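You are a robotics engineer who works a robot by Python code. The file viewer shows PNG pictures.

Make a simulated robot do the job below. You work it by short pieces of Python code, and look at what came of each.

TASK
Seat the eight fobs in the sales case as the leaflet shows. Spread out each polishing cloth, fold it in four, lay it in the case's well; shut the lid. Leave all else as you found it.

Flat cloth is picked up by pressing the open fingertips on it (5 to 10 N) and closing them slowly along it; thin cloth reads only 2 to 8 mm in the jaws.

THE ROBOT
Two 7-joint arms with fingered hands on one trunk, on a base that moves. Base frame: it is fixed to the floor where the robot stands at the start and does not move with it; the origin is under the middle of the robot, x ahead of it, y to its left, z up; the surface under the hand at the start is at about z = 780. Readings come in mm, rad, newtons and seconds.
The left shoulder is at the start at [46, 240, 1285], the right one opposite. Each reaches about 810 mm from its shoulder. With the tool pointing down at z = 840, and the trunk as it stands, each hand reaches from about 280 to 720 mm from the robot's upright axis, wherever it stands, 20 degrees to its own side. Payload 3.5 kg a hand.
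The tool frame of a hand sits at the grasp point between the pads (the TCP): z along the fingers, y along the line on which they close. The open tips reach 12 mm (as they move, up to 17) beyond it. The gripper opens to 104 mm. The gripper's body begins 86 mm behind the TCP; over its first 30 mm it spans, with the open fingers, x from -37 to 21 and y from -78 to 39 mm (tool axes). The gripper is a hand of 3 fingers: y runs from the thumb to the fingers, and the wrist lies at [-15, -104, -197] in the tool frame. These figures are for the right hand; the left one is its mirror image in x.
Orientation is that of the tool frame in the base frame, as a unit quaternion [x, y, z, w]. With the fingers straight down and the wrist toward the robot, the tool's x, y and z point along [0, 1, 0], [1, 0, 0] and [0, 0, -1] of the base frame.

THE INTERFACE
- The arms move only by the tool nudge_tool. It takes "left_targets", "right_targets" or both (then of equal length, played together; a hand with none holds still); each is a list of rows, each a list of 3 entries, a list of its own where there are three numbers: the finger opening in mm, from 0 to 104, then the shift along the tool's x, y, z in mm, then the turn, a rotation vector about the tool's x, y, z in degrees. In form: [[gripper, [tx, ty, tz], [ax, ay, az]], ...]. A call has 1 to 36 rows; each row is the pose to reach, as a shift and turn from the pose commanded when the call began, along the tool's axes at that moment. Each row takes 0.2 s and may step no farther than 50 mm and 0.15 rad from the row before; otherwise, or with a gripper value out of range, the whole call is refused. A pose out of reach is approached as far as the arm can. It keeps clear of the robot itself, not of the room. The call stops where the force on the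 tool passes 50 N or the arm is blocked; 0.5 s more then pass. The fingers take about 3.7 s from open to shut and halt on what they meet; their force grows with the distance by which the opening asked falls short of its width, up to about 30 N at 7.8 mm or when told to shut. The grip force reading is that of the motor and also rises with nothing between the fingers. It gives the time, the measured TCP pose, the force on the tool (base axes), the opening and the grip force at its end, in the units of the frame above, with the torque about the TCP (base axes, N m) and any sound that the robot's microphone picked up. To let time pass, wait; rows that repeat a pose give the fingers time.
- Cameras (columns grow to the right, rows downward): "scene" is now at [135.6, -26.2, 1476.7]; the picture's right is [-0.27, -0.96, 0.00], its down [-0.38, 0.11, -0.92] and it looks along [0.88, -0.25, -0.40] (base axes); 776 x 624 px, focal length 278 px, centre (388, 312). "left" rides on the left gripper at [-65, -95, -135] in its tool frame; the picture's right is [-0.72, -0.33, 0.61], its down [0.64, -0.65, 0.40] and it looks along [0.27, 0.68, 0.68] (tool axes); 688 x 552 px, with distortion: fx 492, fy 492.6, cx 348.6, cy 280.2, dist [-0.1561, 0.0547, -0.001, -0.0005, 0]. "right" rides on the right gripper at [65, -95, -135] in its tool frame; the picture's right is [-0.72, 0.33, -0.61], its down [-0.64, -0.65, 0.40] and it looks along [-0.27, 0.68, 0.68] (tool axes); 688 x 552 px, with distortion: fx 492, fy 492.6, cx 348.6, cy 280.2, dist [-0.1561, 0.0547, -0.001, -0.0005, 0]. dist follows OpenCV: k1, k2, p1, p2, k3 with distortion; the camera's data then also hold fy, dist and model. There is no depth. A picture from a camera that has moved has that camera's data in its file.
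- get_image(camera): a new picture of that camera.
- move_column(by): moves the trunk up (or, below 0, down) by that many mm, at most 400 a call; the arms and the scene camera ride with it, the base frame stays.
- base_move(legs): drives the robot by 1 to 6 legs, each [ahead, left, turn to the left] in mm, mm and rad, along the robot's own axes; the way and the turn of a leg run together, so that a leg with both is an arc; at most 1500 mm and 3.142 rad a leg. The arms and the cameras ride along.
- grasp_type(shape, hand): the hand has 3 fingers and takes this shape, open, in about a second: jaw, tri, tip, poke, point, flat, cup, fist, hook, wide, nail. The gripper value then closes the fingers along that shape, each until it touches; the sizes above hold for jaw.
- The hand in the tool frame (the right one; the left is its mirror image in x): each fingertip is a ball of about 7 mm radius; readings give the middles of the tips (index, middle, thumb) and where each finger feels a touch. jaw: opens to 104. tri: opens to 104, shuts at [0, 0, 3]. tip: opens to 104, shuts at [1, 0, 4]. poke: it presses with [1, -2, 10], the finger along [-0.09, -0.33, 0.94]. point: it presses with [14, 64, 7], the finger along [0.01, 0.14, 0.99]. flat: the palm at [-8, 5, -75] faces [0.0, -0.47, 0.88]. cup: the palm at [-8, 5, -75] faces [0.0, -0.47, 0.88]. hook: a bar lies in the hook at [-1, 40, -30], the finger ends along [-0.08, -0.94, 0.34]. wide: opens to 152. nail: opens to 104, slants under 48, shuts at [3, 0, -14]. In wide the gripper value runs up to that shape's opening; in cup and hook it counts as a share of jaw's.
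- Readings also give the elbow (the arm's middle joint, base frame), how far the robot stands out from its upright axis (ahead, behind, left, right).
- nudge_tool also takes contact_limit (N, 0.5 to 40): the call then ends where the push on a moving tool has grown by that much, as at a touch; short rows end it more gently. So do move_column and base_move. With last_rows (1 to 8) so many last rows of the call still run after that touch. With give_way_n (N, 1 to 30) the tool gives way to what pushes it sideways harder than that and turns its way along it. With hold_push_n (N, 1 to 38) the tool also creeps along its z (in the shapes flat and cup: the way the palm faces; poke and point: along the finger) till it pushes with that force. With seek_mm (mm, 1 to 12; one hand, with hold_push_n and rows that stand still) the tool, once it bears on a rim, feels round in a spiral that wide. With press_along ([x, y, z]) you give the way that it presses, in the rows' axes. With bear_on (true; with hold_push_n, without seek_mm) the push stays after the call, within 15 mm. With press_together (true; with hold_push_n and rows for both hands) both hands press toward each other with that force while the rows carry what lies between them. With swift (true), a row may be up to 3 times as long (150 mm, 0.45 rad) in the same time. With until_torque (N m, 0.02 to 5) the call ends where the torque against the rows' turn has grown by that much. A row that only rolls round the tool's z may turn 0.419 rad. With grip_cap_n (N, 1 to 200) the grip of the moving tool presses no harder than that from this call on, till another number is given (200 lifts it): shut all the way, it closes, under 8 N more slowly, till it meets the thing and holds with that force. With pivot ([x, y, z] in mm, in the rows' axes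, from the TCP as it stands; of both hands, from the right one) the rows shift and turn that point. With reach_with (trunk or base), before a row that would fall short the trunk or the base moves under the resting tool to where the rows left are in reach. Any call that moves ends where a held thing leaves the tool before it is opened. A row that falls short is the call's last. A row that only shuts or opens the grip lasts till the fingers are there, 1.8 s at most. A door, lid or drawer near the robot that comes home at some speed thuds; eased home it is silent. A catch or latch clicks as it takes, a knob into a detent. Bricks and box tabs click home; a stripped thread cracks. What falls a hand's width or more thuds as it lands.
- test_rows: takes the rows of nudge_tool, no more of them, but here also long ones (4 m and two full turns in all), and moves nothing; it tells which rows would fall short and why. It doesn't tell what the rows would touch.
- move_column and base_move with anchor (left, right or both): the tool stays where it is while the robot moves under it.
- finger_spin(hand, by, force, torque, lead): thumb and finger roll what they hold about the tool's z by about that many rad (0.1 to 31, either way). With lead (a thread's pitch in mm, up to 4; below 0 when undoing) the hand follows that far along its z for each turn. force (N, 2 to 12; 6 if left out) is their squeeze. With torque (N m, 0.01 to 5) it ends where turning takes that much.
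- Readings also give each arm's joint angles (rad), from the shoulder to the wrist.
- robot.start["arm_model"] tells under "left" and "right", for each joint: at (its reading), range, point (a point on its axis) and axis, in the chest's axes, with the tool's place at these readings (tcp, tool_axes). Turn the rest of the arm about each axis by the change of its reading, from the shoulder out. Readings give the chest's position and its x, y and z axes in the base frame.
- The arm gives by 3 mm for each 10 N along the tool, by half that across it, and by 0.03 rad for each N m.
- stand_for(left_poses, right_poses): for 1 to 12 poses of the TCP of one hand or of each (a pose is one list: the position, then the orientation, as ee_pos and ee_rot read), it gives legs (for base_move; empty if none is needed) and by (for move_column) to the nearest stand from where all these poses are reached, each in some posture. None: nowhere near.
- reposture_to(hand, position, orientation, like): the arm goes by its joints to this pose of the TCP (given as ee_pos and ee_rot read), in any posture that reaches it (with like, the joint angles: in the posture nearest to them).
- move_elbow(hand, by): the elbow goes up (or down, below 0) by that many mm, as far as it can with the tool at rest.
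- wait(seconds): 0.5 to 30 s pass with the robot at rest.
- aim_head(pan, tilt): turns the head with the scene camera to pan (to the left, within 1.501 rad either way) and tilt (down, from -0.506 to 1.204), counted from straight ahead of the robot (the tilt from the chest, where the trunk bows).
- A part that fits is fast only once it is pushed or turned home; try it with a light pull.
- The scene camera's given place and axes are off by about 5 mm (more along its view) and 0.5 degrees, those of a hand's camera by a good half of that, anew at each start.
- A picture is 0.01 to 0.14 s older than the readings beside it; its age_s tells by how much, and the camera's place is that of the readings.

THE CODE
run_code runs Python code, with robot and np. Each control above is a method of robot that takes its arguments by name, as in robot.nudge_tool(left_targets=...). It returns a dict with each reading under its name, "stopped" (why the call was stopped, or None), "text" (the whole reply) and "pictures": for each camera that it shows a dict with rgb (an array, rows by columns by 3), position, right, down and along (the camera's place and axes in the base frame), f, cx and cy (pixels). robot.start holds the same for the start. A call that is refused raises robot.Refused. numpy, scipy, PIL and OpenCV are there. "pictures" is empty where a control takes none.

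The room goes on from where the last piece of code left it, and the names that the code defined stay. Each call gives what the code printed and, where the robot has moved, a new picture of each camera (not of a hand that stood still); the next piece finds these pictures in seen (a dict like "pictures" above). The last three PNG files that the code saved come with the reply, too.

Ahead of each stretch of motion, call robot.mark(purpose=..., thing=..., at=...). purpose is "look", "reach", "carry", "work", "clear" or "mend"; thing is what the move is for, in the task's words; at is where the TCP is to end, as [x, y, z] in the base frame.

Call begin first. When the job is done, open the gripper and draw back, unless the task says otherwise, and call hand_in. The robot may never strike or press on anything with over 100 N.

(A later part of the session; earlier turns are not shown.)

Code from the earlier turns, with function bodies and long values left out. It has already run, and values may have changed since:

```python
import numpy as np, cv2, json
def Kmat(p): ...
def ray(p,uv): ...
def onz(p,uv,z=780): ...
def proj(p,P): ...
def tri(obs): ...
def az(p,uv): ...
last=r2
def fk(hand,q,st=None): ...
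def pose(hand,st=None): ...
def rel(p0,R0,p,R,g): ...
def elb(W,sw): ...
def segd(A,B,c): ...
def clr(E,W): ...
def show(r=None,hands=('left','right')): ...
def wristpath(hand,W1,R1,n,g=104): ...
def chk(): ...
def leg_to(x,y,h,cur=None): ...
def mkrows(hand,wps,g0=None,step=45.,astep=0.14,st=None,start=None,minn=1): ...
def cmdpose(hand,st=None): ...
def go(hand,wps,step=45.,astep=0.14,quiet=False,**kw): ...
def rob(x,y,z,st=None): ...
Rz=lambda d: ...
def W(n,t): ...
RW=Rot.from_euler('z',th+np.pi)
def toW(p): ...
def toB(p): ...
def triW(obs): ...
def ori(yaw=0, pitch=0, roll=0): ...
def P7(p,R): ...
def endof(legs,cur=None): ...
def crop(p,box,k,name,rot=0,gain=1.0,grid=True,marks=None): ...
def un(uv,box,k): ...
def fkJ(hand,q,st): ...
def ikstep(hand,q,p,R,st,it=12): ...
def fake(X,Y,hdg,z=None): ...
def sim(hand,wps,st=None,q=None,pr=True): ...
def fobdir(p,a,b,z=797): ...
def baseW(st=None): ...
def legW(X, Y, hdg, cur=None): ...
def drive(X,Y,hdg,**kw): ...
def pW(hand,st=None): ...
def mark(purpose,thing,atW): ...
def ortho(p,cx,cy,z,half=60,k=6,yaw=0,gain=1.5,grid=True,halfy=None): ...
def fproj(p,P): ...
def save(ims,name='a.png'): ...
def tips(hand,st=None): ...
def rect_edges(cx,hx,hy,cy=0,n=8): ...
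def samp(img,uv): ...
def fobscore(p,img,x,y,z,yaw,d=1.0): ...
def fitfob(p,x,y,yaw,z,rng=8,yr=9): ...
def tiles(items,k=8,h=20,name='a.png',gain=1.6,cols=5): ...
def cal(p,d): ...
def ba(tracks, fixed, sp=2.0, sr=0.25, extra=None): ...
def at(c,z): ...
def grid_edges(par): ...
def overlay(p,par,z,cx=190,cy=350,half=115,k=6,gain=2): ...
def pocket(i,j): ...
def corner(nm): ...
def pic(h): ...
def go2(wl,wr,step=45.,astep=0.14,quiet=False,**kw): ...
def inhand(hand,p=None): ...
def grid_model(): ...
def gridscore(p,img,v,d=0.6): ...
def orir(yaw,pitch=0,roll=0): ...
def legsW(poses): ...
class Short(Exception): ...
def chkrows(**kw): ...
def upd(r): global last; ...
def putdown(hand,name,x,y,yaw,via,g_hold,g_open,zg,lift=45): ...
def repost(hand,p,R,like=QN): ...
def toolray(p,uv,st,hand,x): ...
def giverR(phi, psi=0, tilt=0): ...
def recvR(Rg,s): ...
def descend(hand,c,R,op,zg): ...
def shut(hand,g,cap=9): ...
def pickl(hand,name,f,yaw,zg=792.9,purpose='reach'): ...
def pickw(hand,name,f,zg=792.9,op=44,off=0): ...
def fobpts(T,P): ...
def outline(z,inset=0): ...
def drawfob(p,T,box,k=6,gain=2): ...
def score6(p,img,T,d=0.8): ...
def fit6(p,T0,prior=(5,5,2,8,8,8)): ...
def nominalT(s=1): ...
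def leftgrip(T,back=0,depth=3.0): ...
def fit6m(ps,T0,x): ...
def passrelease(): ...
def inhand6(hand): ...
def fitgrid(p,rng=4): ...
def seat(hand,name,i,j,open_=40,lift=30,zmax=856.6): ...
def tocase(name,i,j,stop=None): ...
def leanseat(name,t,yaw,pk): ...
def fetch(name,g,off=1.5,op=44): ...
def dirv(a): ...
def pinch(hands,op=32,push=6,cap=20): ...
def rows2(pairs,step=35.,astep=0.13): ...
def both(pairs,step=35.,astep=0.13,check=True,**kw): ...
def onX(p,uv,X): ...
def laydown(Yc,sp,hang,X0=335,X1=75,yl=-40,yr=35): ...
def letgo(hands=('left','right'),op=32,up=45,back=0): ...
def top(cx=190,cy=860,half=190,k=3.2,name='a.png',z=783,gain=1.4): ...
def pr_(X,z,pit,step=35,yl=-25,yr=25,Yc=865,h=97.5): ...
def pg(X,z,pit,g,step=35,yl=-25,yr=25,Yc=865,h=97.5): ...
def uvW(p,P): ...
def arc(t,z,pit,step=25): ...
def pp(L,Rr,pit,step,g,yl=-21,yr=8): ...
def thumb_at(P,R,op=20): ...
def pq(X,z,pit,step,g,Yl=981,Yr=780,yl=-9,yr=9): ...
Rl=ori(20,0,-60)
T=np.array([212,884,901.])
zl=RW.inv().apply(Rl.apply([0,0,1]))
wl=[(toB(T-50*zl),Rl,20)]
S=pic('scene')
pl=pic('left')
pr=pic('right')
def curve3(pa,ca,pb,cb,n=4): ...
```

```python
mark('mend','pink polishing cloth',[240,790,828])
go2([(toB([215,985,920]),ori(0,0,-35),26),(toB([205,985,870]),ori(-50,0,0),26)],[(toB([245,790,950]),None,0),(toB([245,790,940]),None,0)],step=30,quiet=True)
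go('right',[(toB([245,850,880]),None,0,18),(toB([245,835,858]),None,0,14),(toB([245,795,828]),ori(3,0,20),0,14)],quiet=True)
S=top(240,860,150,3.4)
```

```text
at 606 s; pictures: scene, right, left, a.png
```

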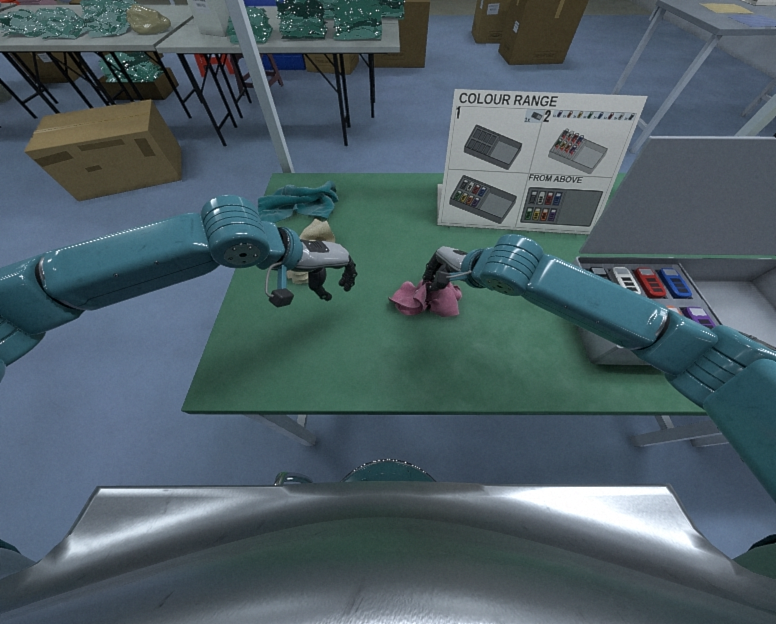

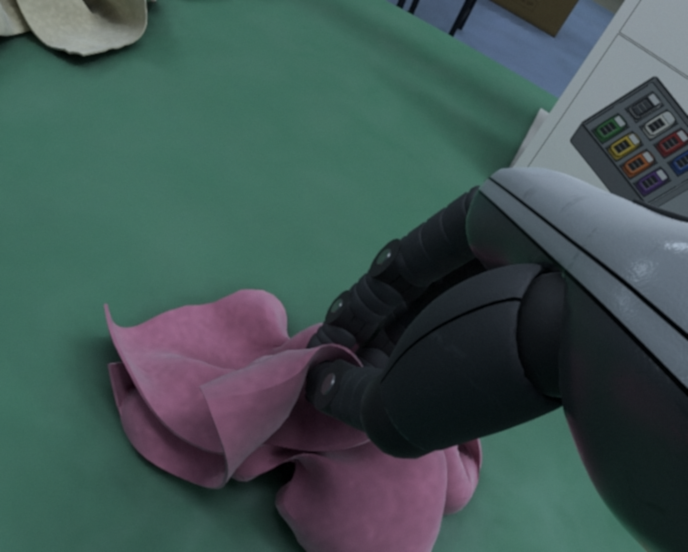

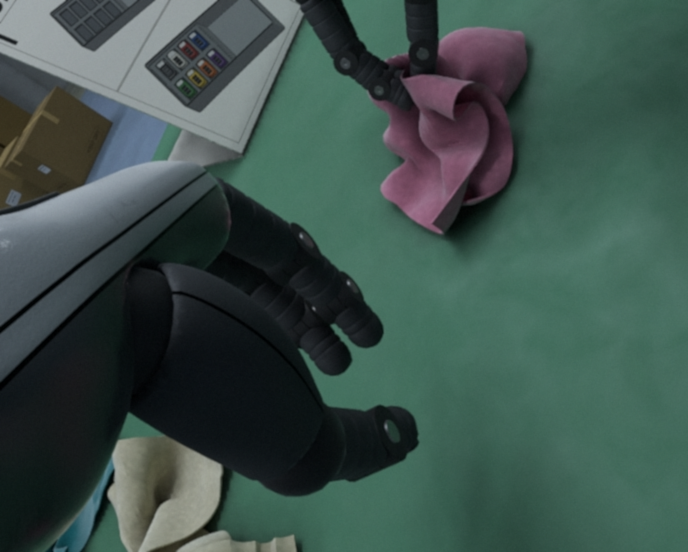

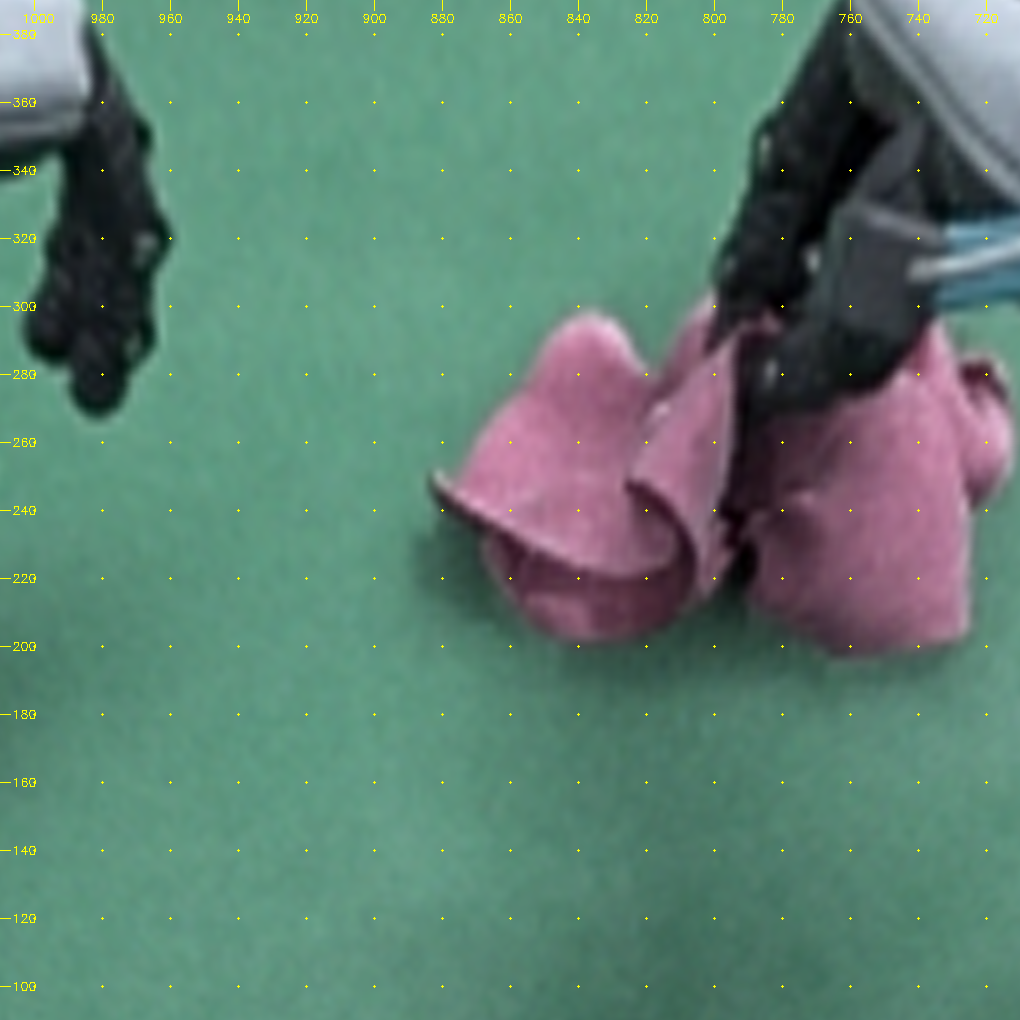

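```python
pl=pic('left');pr=pic('right')
crop(pl,(370,130,530,260),6,'a.png',gain=1.7);crop(pr,(90,280,300,500),4.5,'b.png',gain=1.9)
print('upper tip',triW([(pr,(105,304)),(S,uvW(S,[251,882,783]))]))
print('lower tip',triW([(pr,(108,364)),(S,uvW(S,[232,868,783]))]))
```

```text
upper tip (array([231.7, 882.2, 810.5]), [0.3, 0.3])
lower tip (array([215.7, 868.1, 805.2]), [1.1, 1.1])
at 606 s; pictures: a.png, b.png
```

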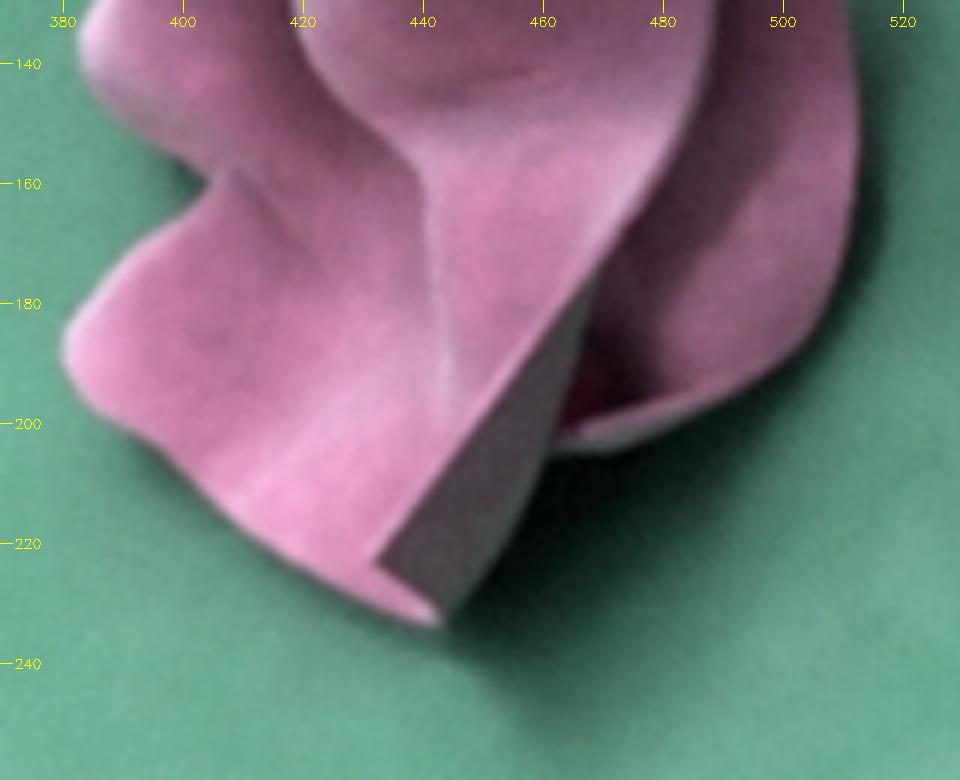

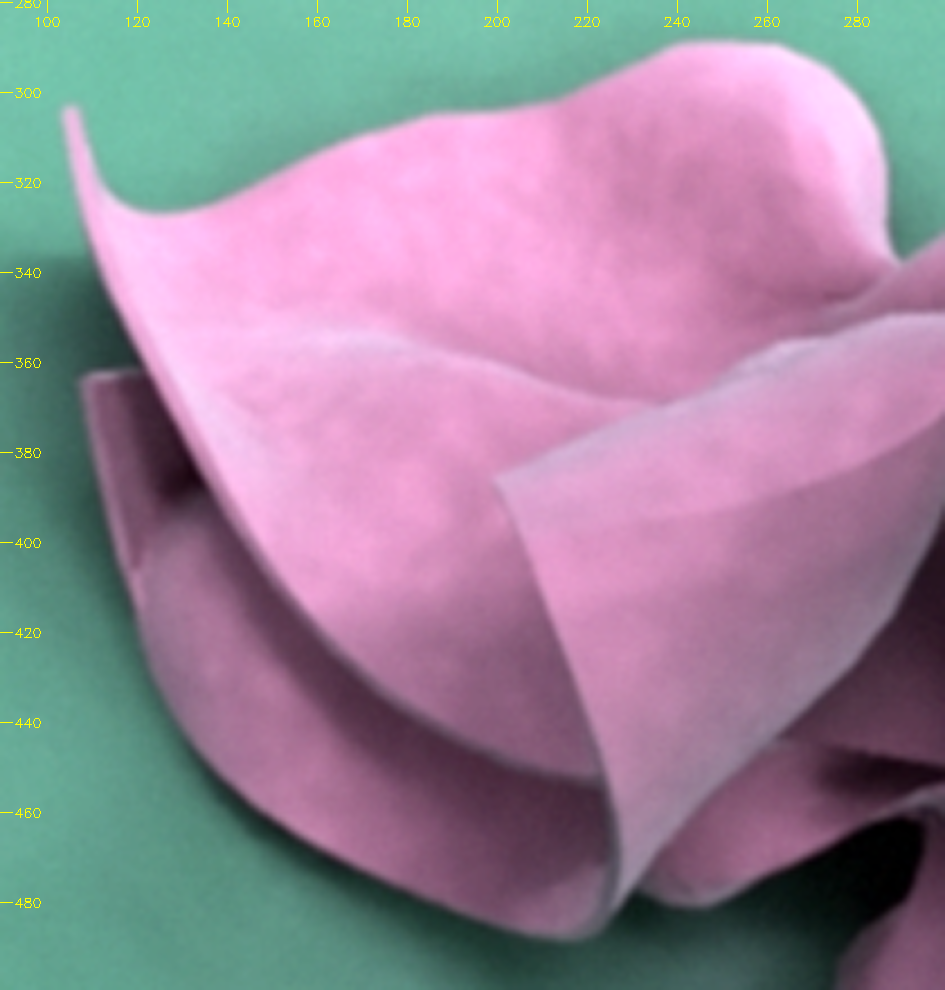

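```python
Rl=ori(-50,22,0);T=np.array([234,875,801.]);zl=RW.inv().apply(Rl.apply([0,0,1]))
mark('mend','pink polishing cloth',T)
go('left',[(toB(T-35*zl),Rl,22),(toB(T),None,22,12)],step=35,quiet=True);print(pW('left'))
pl=pic('left');pr=pic('right')
save([cv2.resize(np.clip(pl['rgb'][280:480,280:520]*1.7,0,255).astype(np.uint8),None,fx=3,fy=3,interpolation=cv2.INTER_CUBIC),cv2.resize(np.clip(pr['rgb'][240:440,20:260]*1.7,0,255).astype(np.uint8),None,fx=3,fy=3,interpolation=cv2.INTER_CUBIC)],'a.png')
```

```text
[233.3 875.  800.9 -50.1  21.8  -0.1]
at 608 s; pictures: scene, left, a.png
```

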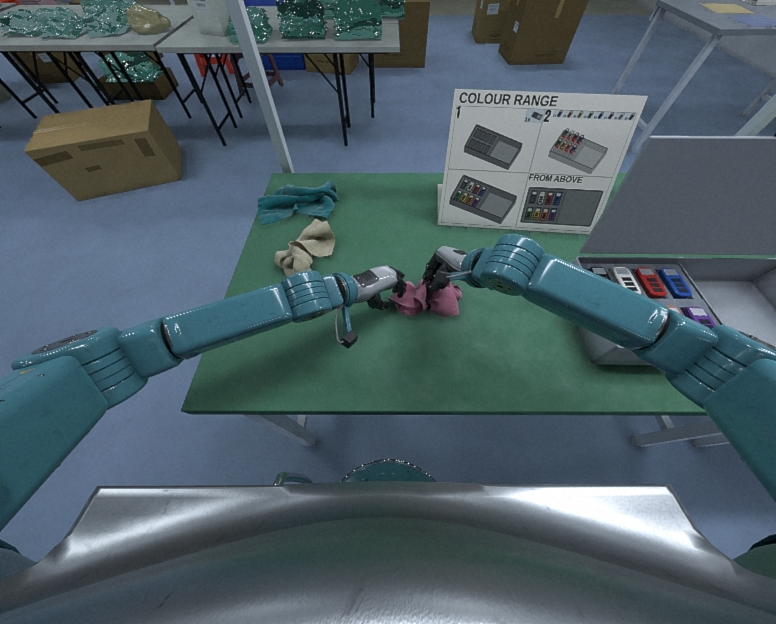

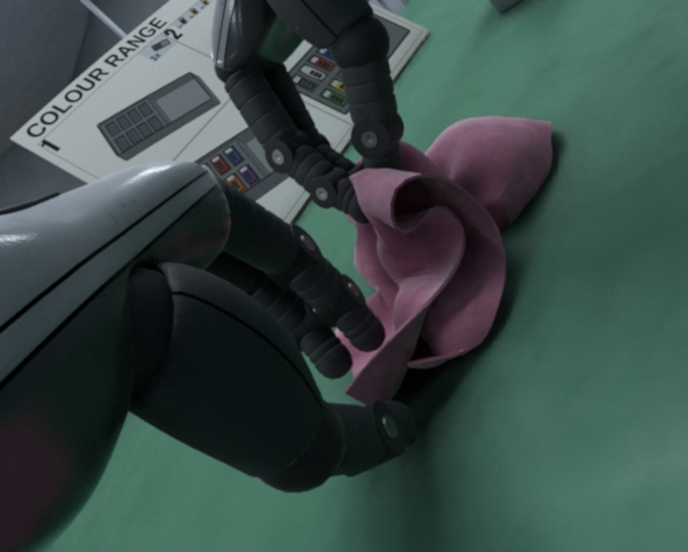

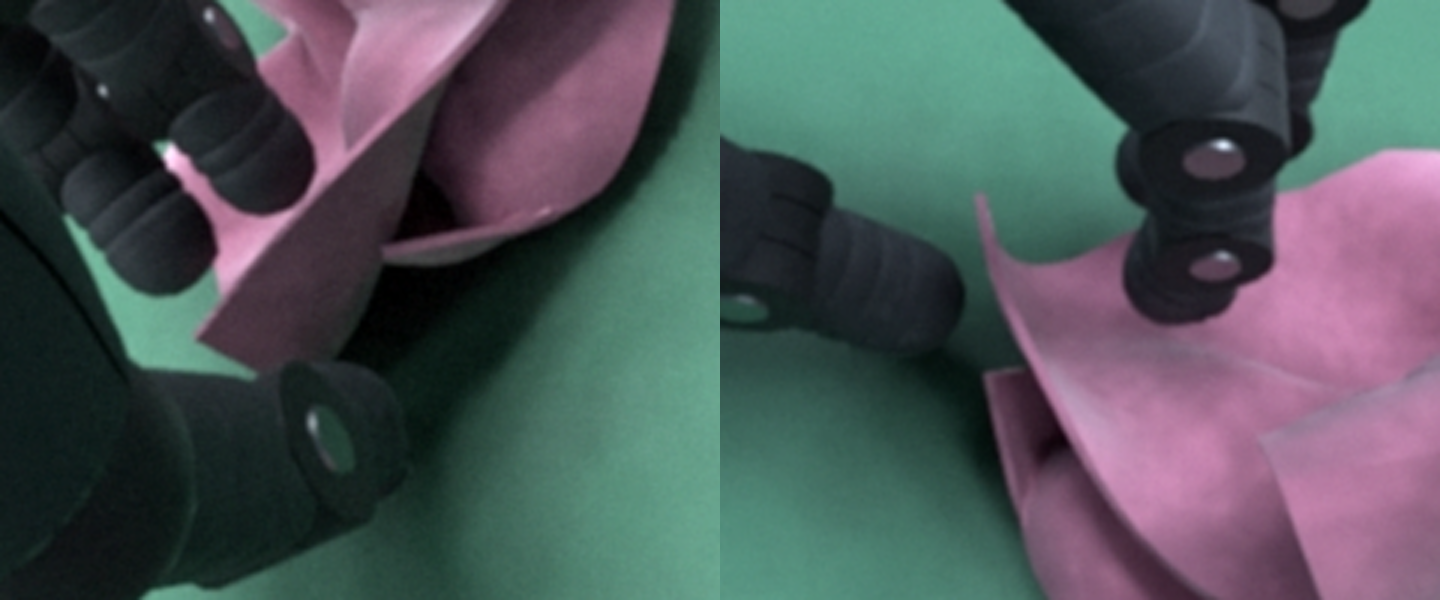

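```python
T=np.array([234,873,799.])
go('left',[(toB(T),None,22),(toB(T),None,0),(toB(T),None,0)],quiet=True,grip_cap_n=20);print('gap',last['left_finger_gap'],last['left_grasp_force'])
mark('mend','pink polishing cloth',[285,915,850])
go2([(toB([236,874,812]),None,0,8),(toB([250,885,835]),None,0,12),(toB([285,905,850]),ori(-40,22),0,15)],[(toB([245,795,828]),None,26),(toB([245,795,828]),None,26),(toB([240,780,875]),ori(15,0,10),26,20)],quiet=True)
print(pW('left'),last['left_finger_gap'],pW('right'))
S=top(240,830,130,4)
```

```text
gap 0.0 20.3
[285.3 905.7 849.6 -40.   22.2   0.2] 0.0 [240.3 779.4 874.9  14.9  -0.1   9.8]
at 613 s; pictures: scene, right, left, a.png
```

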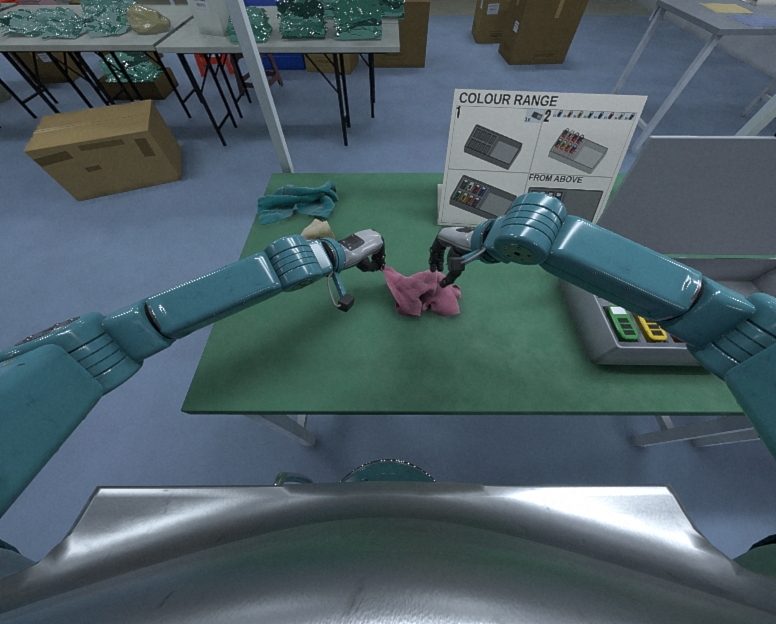

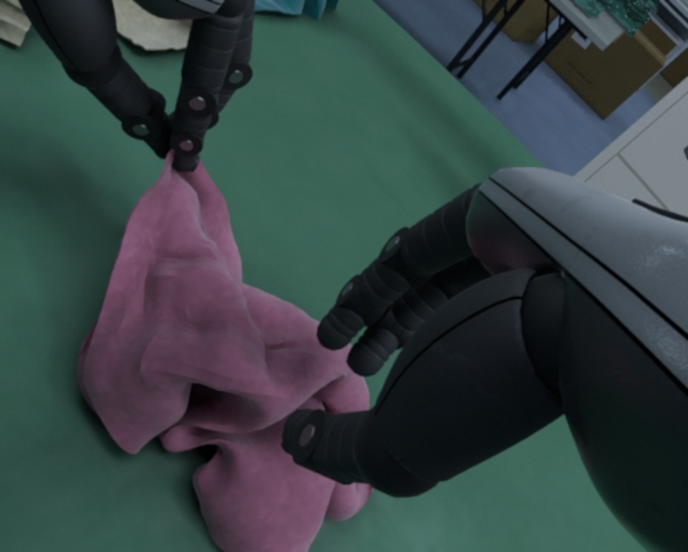

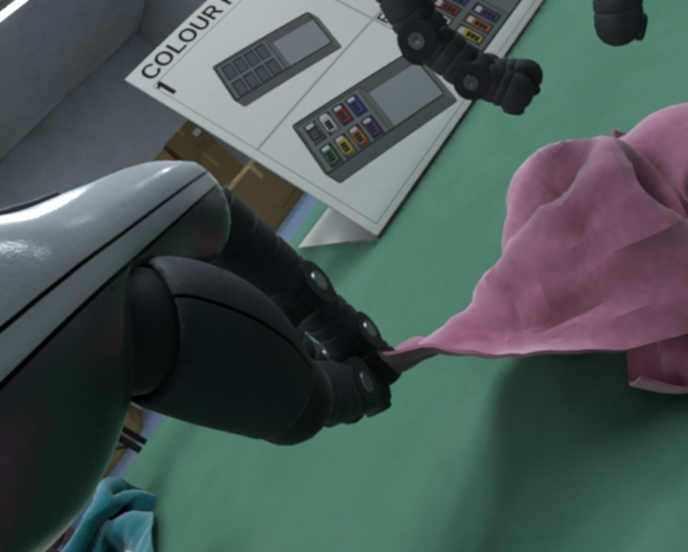

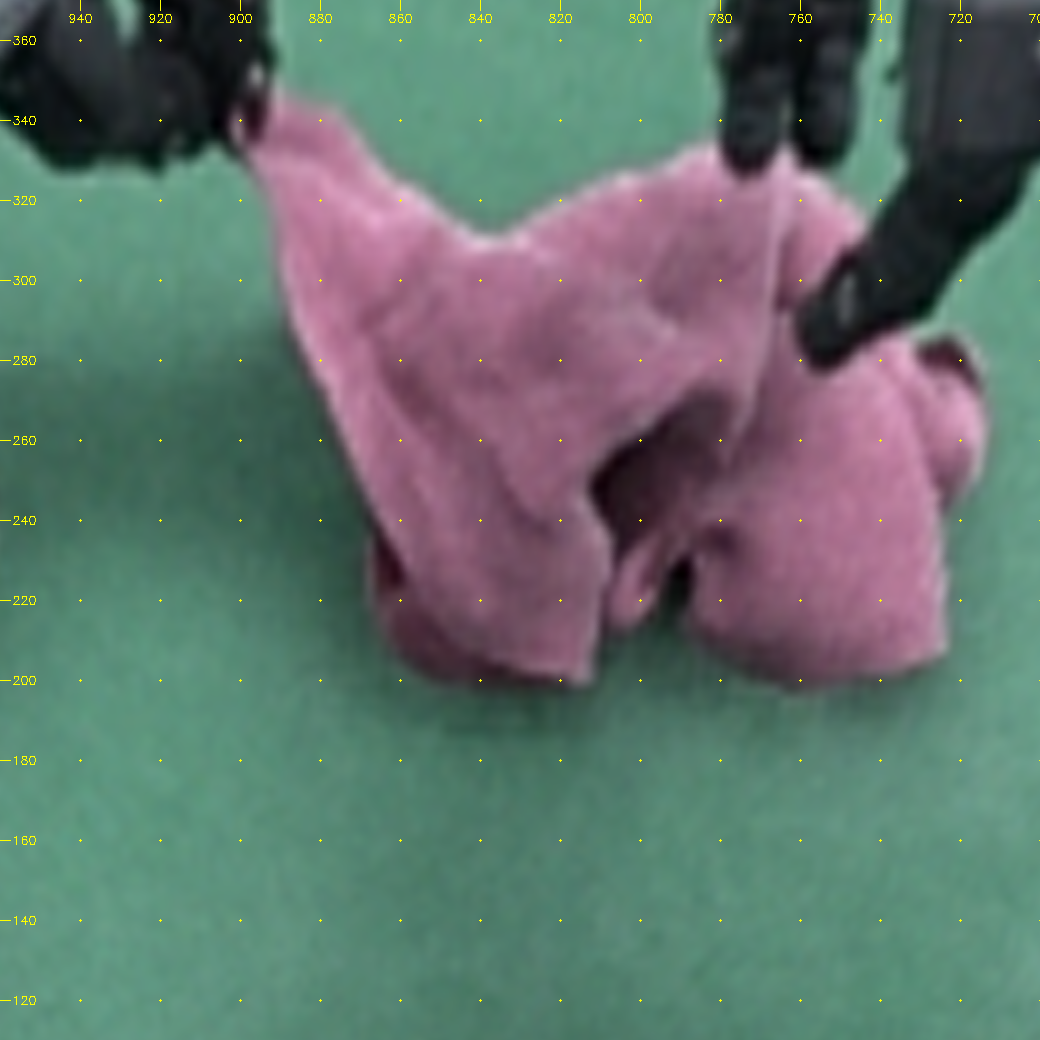

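```python
mark('mend','pink polishing cloth',[250,915,1110])
go2([(toB([265,900,950]),ori(-30,15),0,25),(toB([250,915,1110]),ori(-15,12),0,30)],[(toB([215,745,900]),ori(0,0,35),26,20),(toB([200,770,890]),ori(-10,0,55),26,20)],quiet=True)
print(pW('left'),last['left_finger_gap'],pW('right'))
S=pic('scene');crop(S,(310,130,470,330),5,'a.png',gain=1.6)
```

```text
[ 249.   915.2 1110.7  -15.1   12.2   -0.1] 0.0 [199.6 770.3 890.1  -9.8   0.1  55.2]
at 615 s; pictures: scene, right, left, a.png
```

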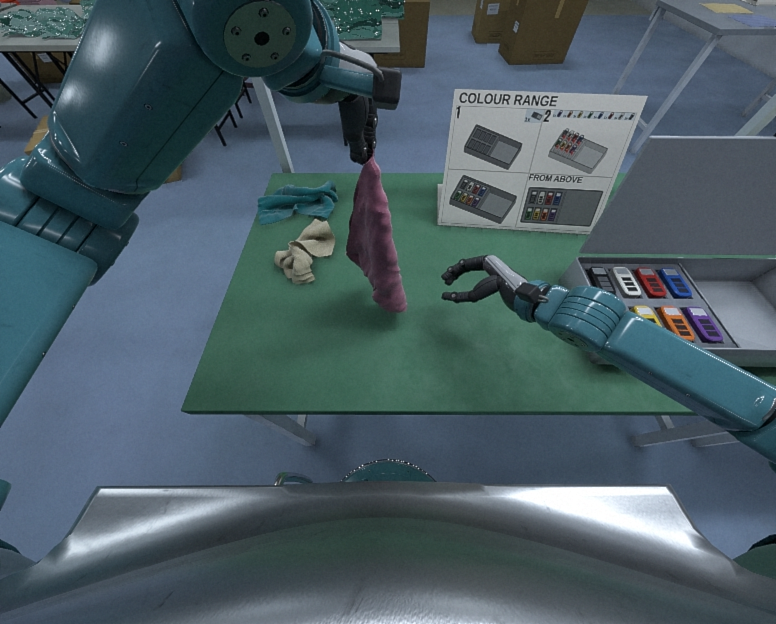

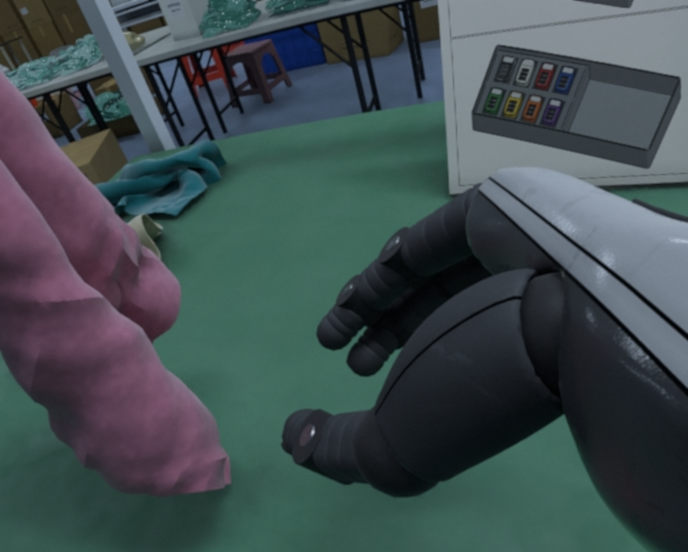

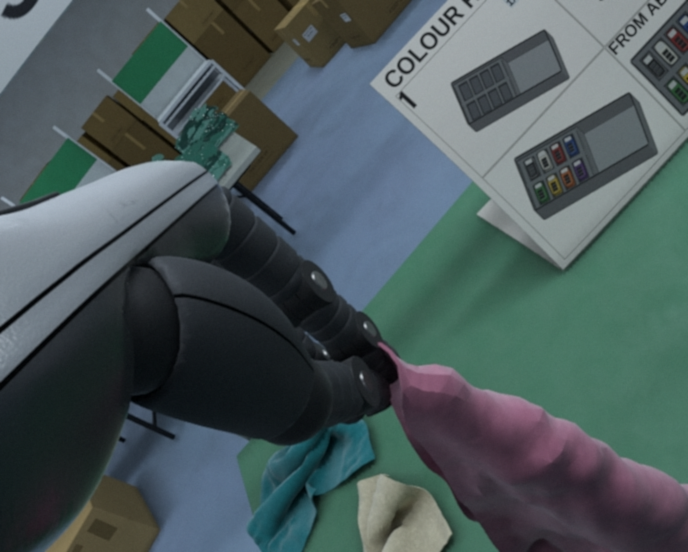

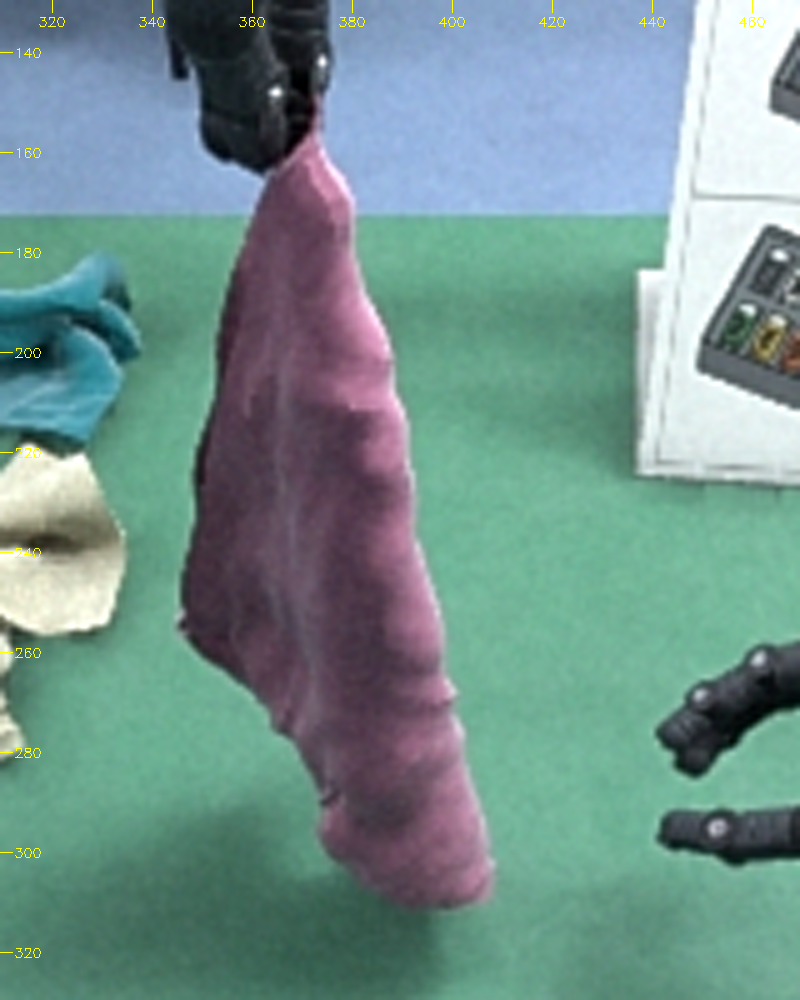

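```python
pl=pic('left');pr=pic('right')
crop(pr,(0,60,260,520),2.4,'a.png',gain=1.9);crop(pl,(340,300,688,552),3.2,'b.png',gain=1.9)
print('bottom',triW([(pr,(229,484)),(S,(408,306))]))
for X in (230,260,290,320): print(X,onX(S,(346,255),X),onX(pr,(160,335),X),onX(pr,(145,250),X))
```

```text
bottom (array([193.8, 840.8, 822.6]), [3.6, 3.6])
230 [230. 959. 941.] [230.  863.2 885.9] [230.  843.4 933.9]
260 [260.  965.4 909.9] [260.  896.4 856.1] [260.  872.2 914.7]
290 [290.  971.7 878.9] [290.  929.6 826.3] [290.  901.1 895.4]
320 [320.  978.1 847.8] [320.  962.8 796.4] [320.  929.9 876.2]
at 619 s; pictures: a.png, b.png
```

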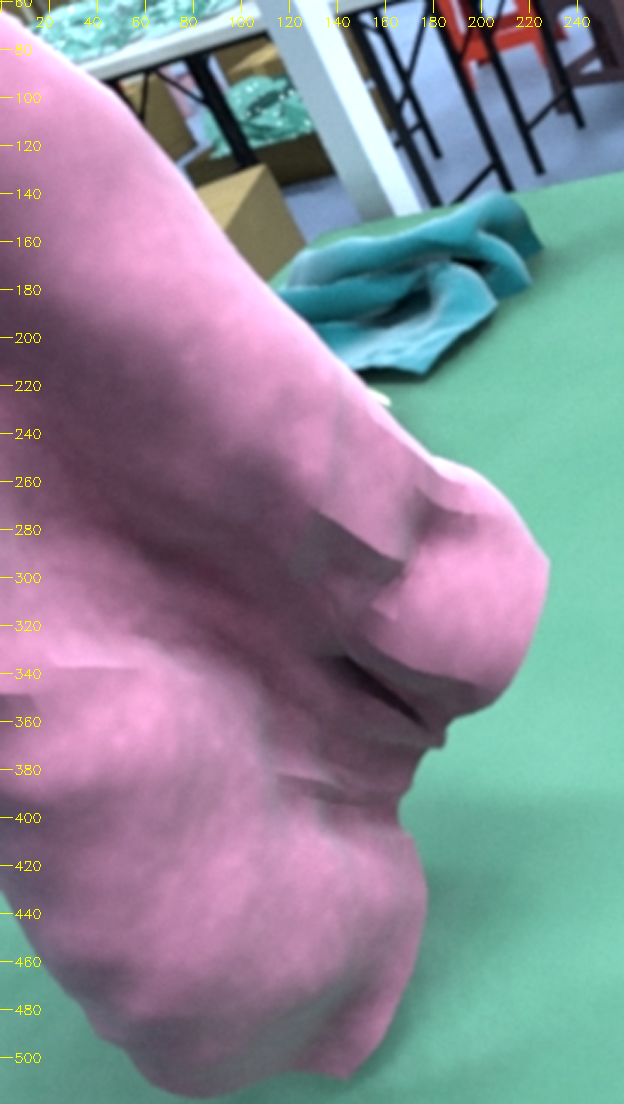

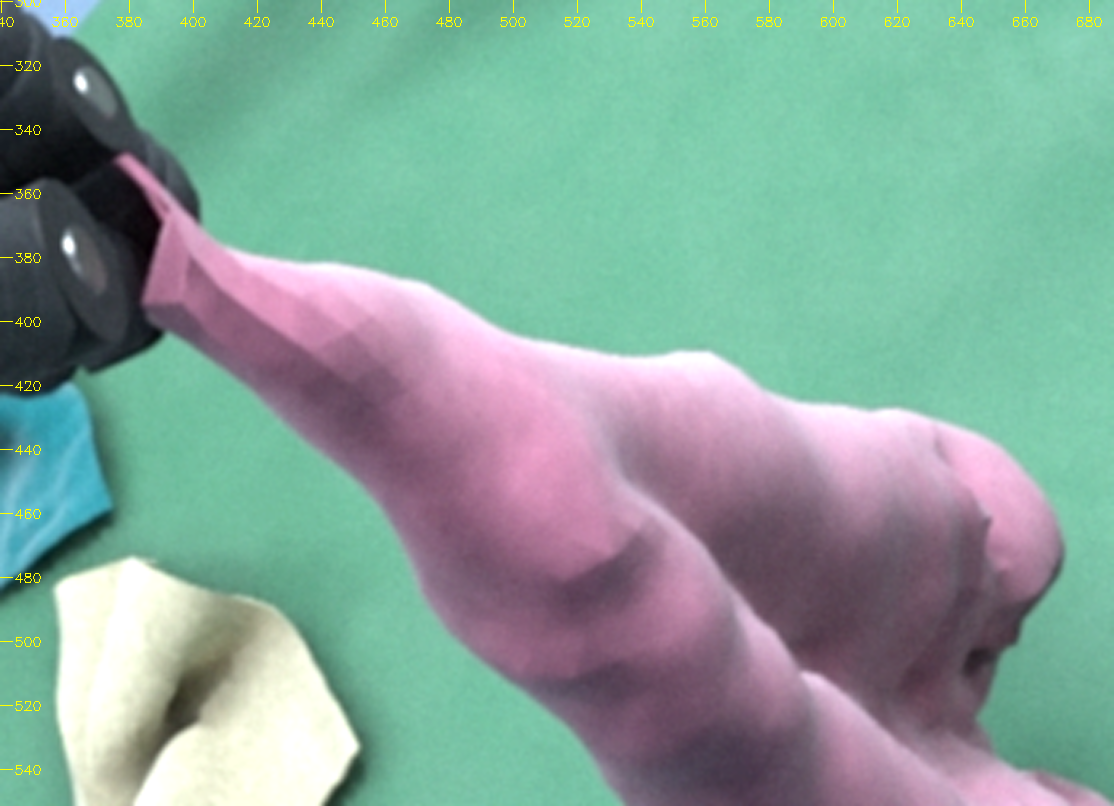

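```python
wl=[(toB([150,815,1105]),ori(30,8),0,30)];wr=[(toB([130,670,890]),ori(10,0,0),26,35)]
w2=[(toB([175,838,1075]),None,0,15),(toB([325,975,840]),ori(10,15),0,22),(toB([335,985,825]),ori(-10,20),0,12)]
print(chkrows(left_targets=mkrows('left',wl+w2)))
mark('mend','pink polishing cloth',[335,985,825])
go2(wl,wr,quiet=True);go('left',w2,quiet=True)
print(pW('left'),last['left_finger_gap'],pW('right'))
S=top(220,860,160,3.3)
```

```text
['every row is in reach']
[335.5 986.  824.7  -9.8  19.8   0.3] 0.0 [130.3 670.2 889.9   9.7   0.1   0.1]
at 628 s; pictures: scene, right, left, a.png
```

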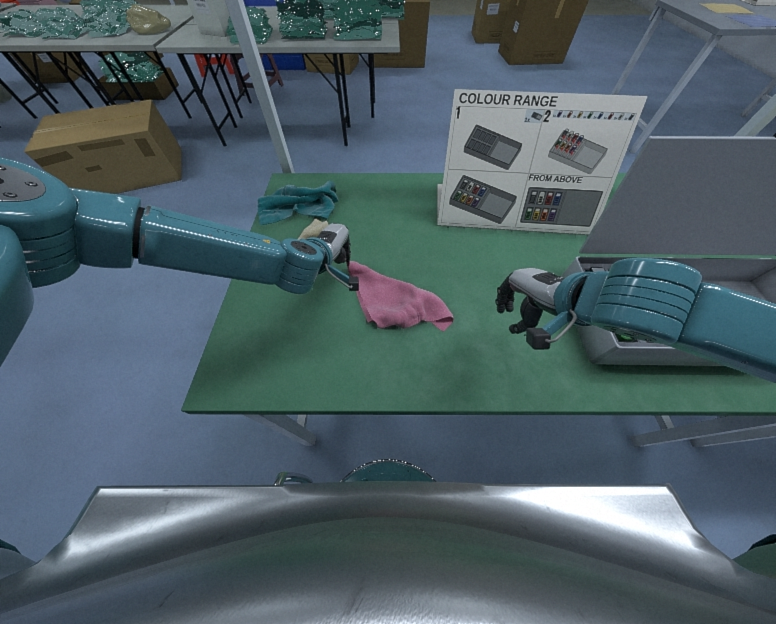

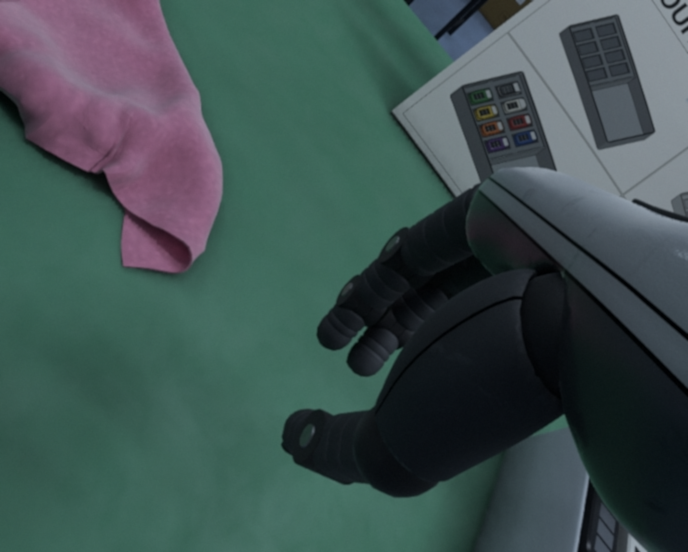

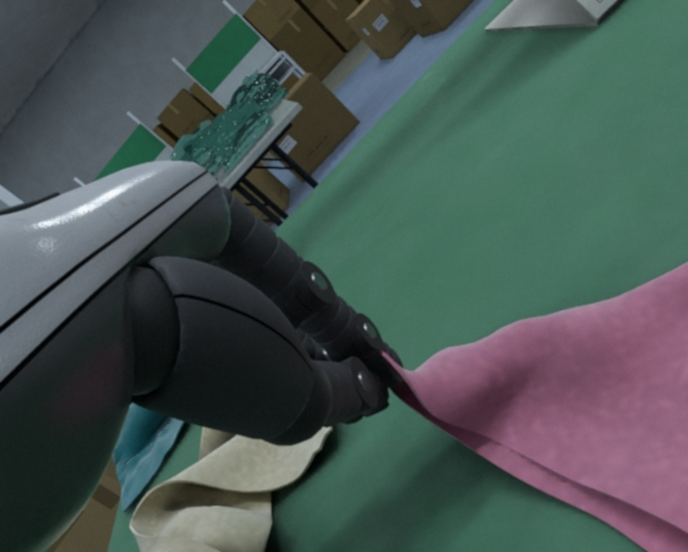

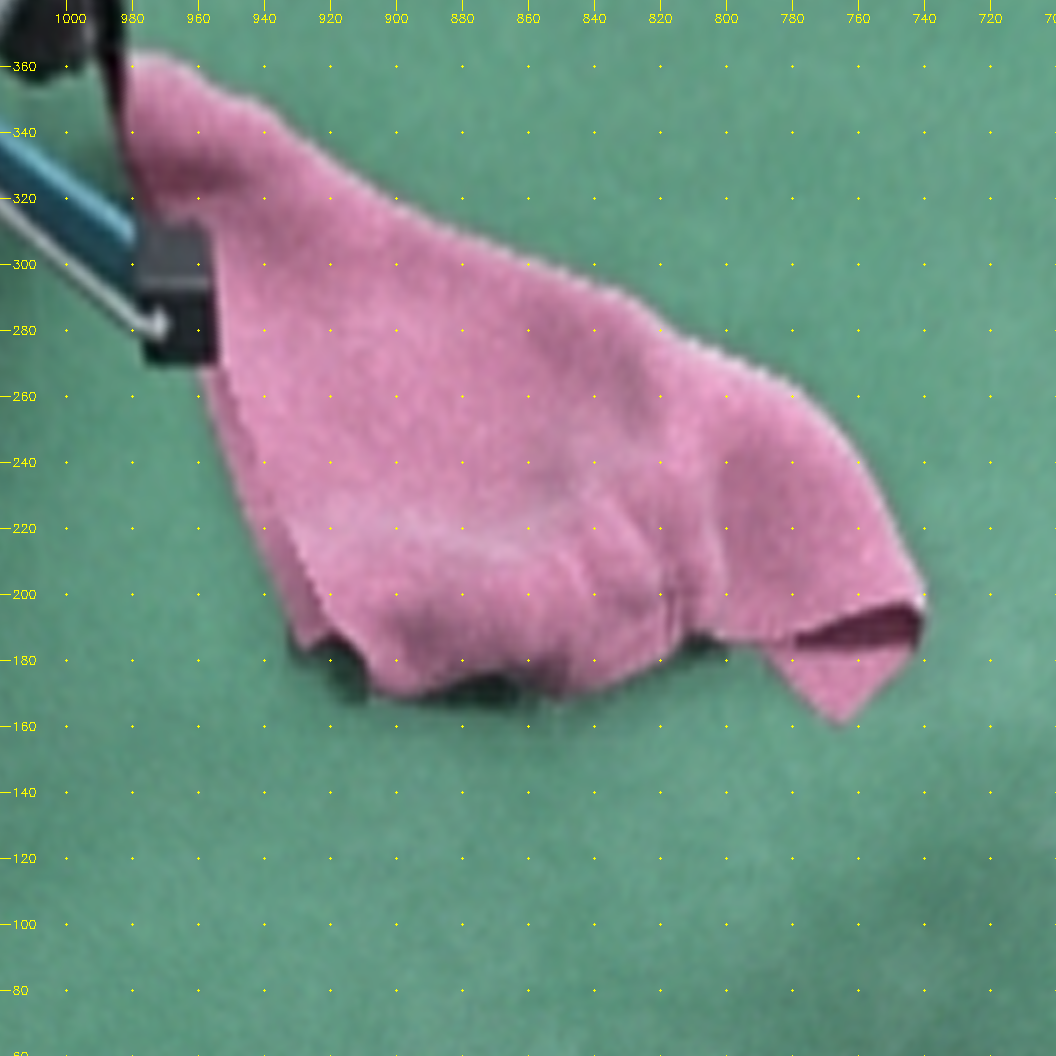

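```python
mark('mend','pink polishing cloth',[180,900,797])
go('right',[(toB([160,850,850]),ori(5,10,0),26,35)],quiet=True)
pr=pic('right');save(ortho(pr,200,895,787,55,8,gain=1.7,halfy=70),'a.png')
```

```text
at 630 s; pictures: scene, right, a.png
```

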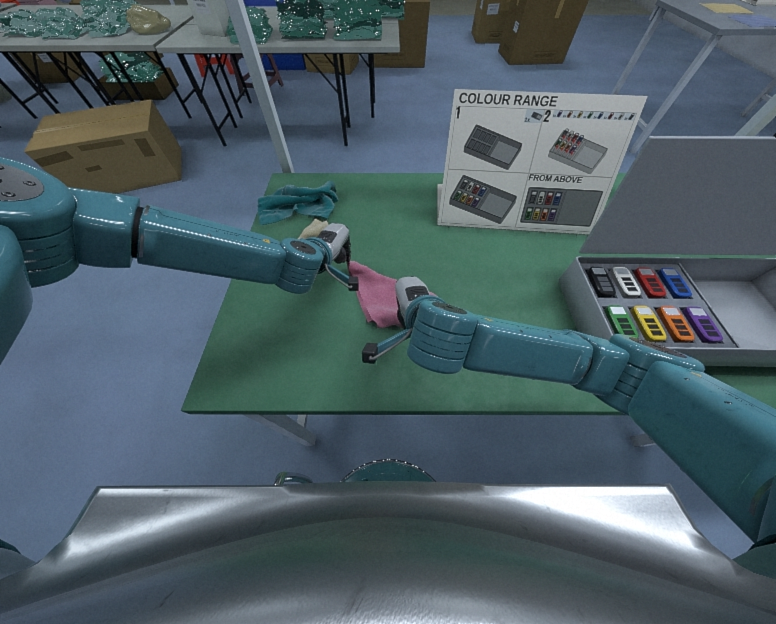

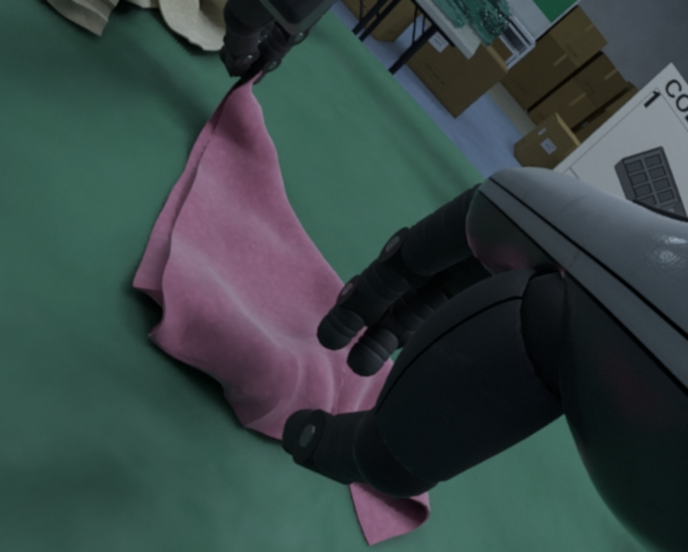

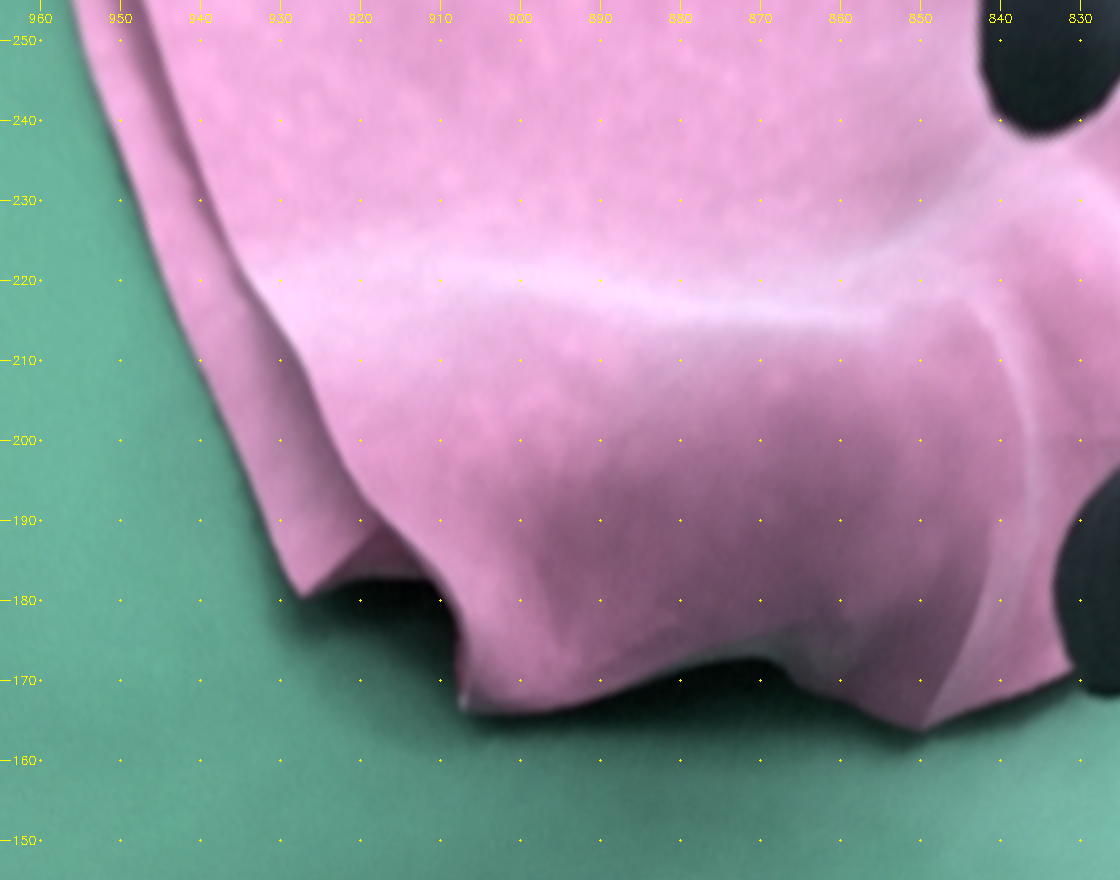

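```python
Rr_=ori(-5,22,0);T=np.array([169,897,798.]);zr=RW.inv().apply(Rr_.apply([0,0,1]))
go('right',[(toB(T-30*zr),Rr_,24),(toB(T),None,24,10)],step=30,quiet=True);print(pW('right'),last['right_wrist_force'])
pr=pic('right');crop(pr,(200,270,440,470),4.5,'a.png',gain=1.9)
```

```text
[168.2 897.4 800.2  -4.8  22.   -0.2] [2.1, 1.4, 5.7]
at 631 s; pictures: scene, right, a.png
```

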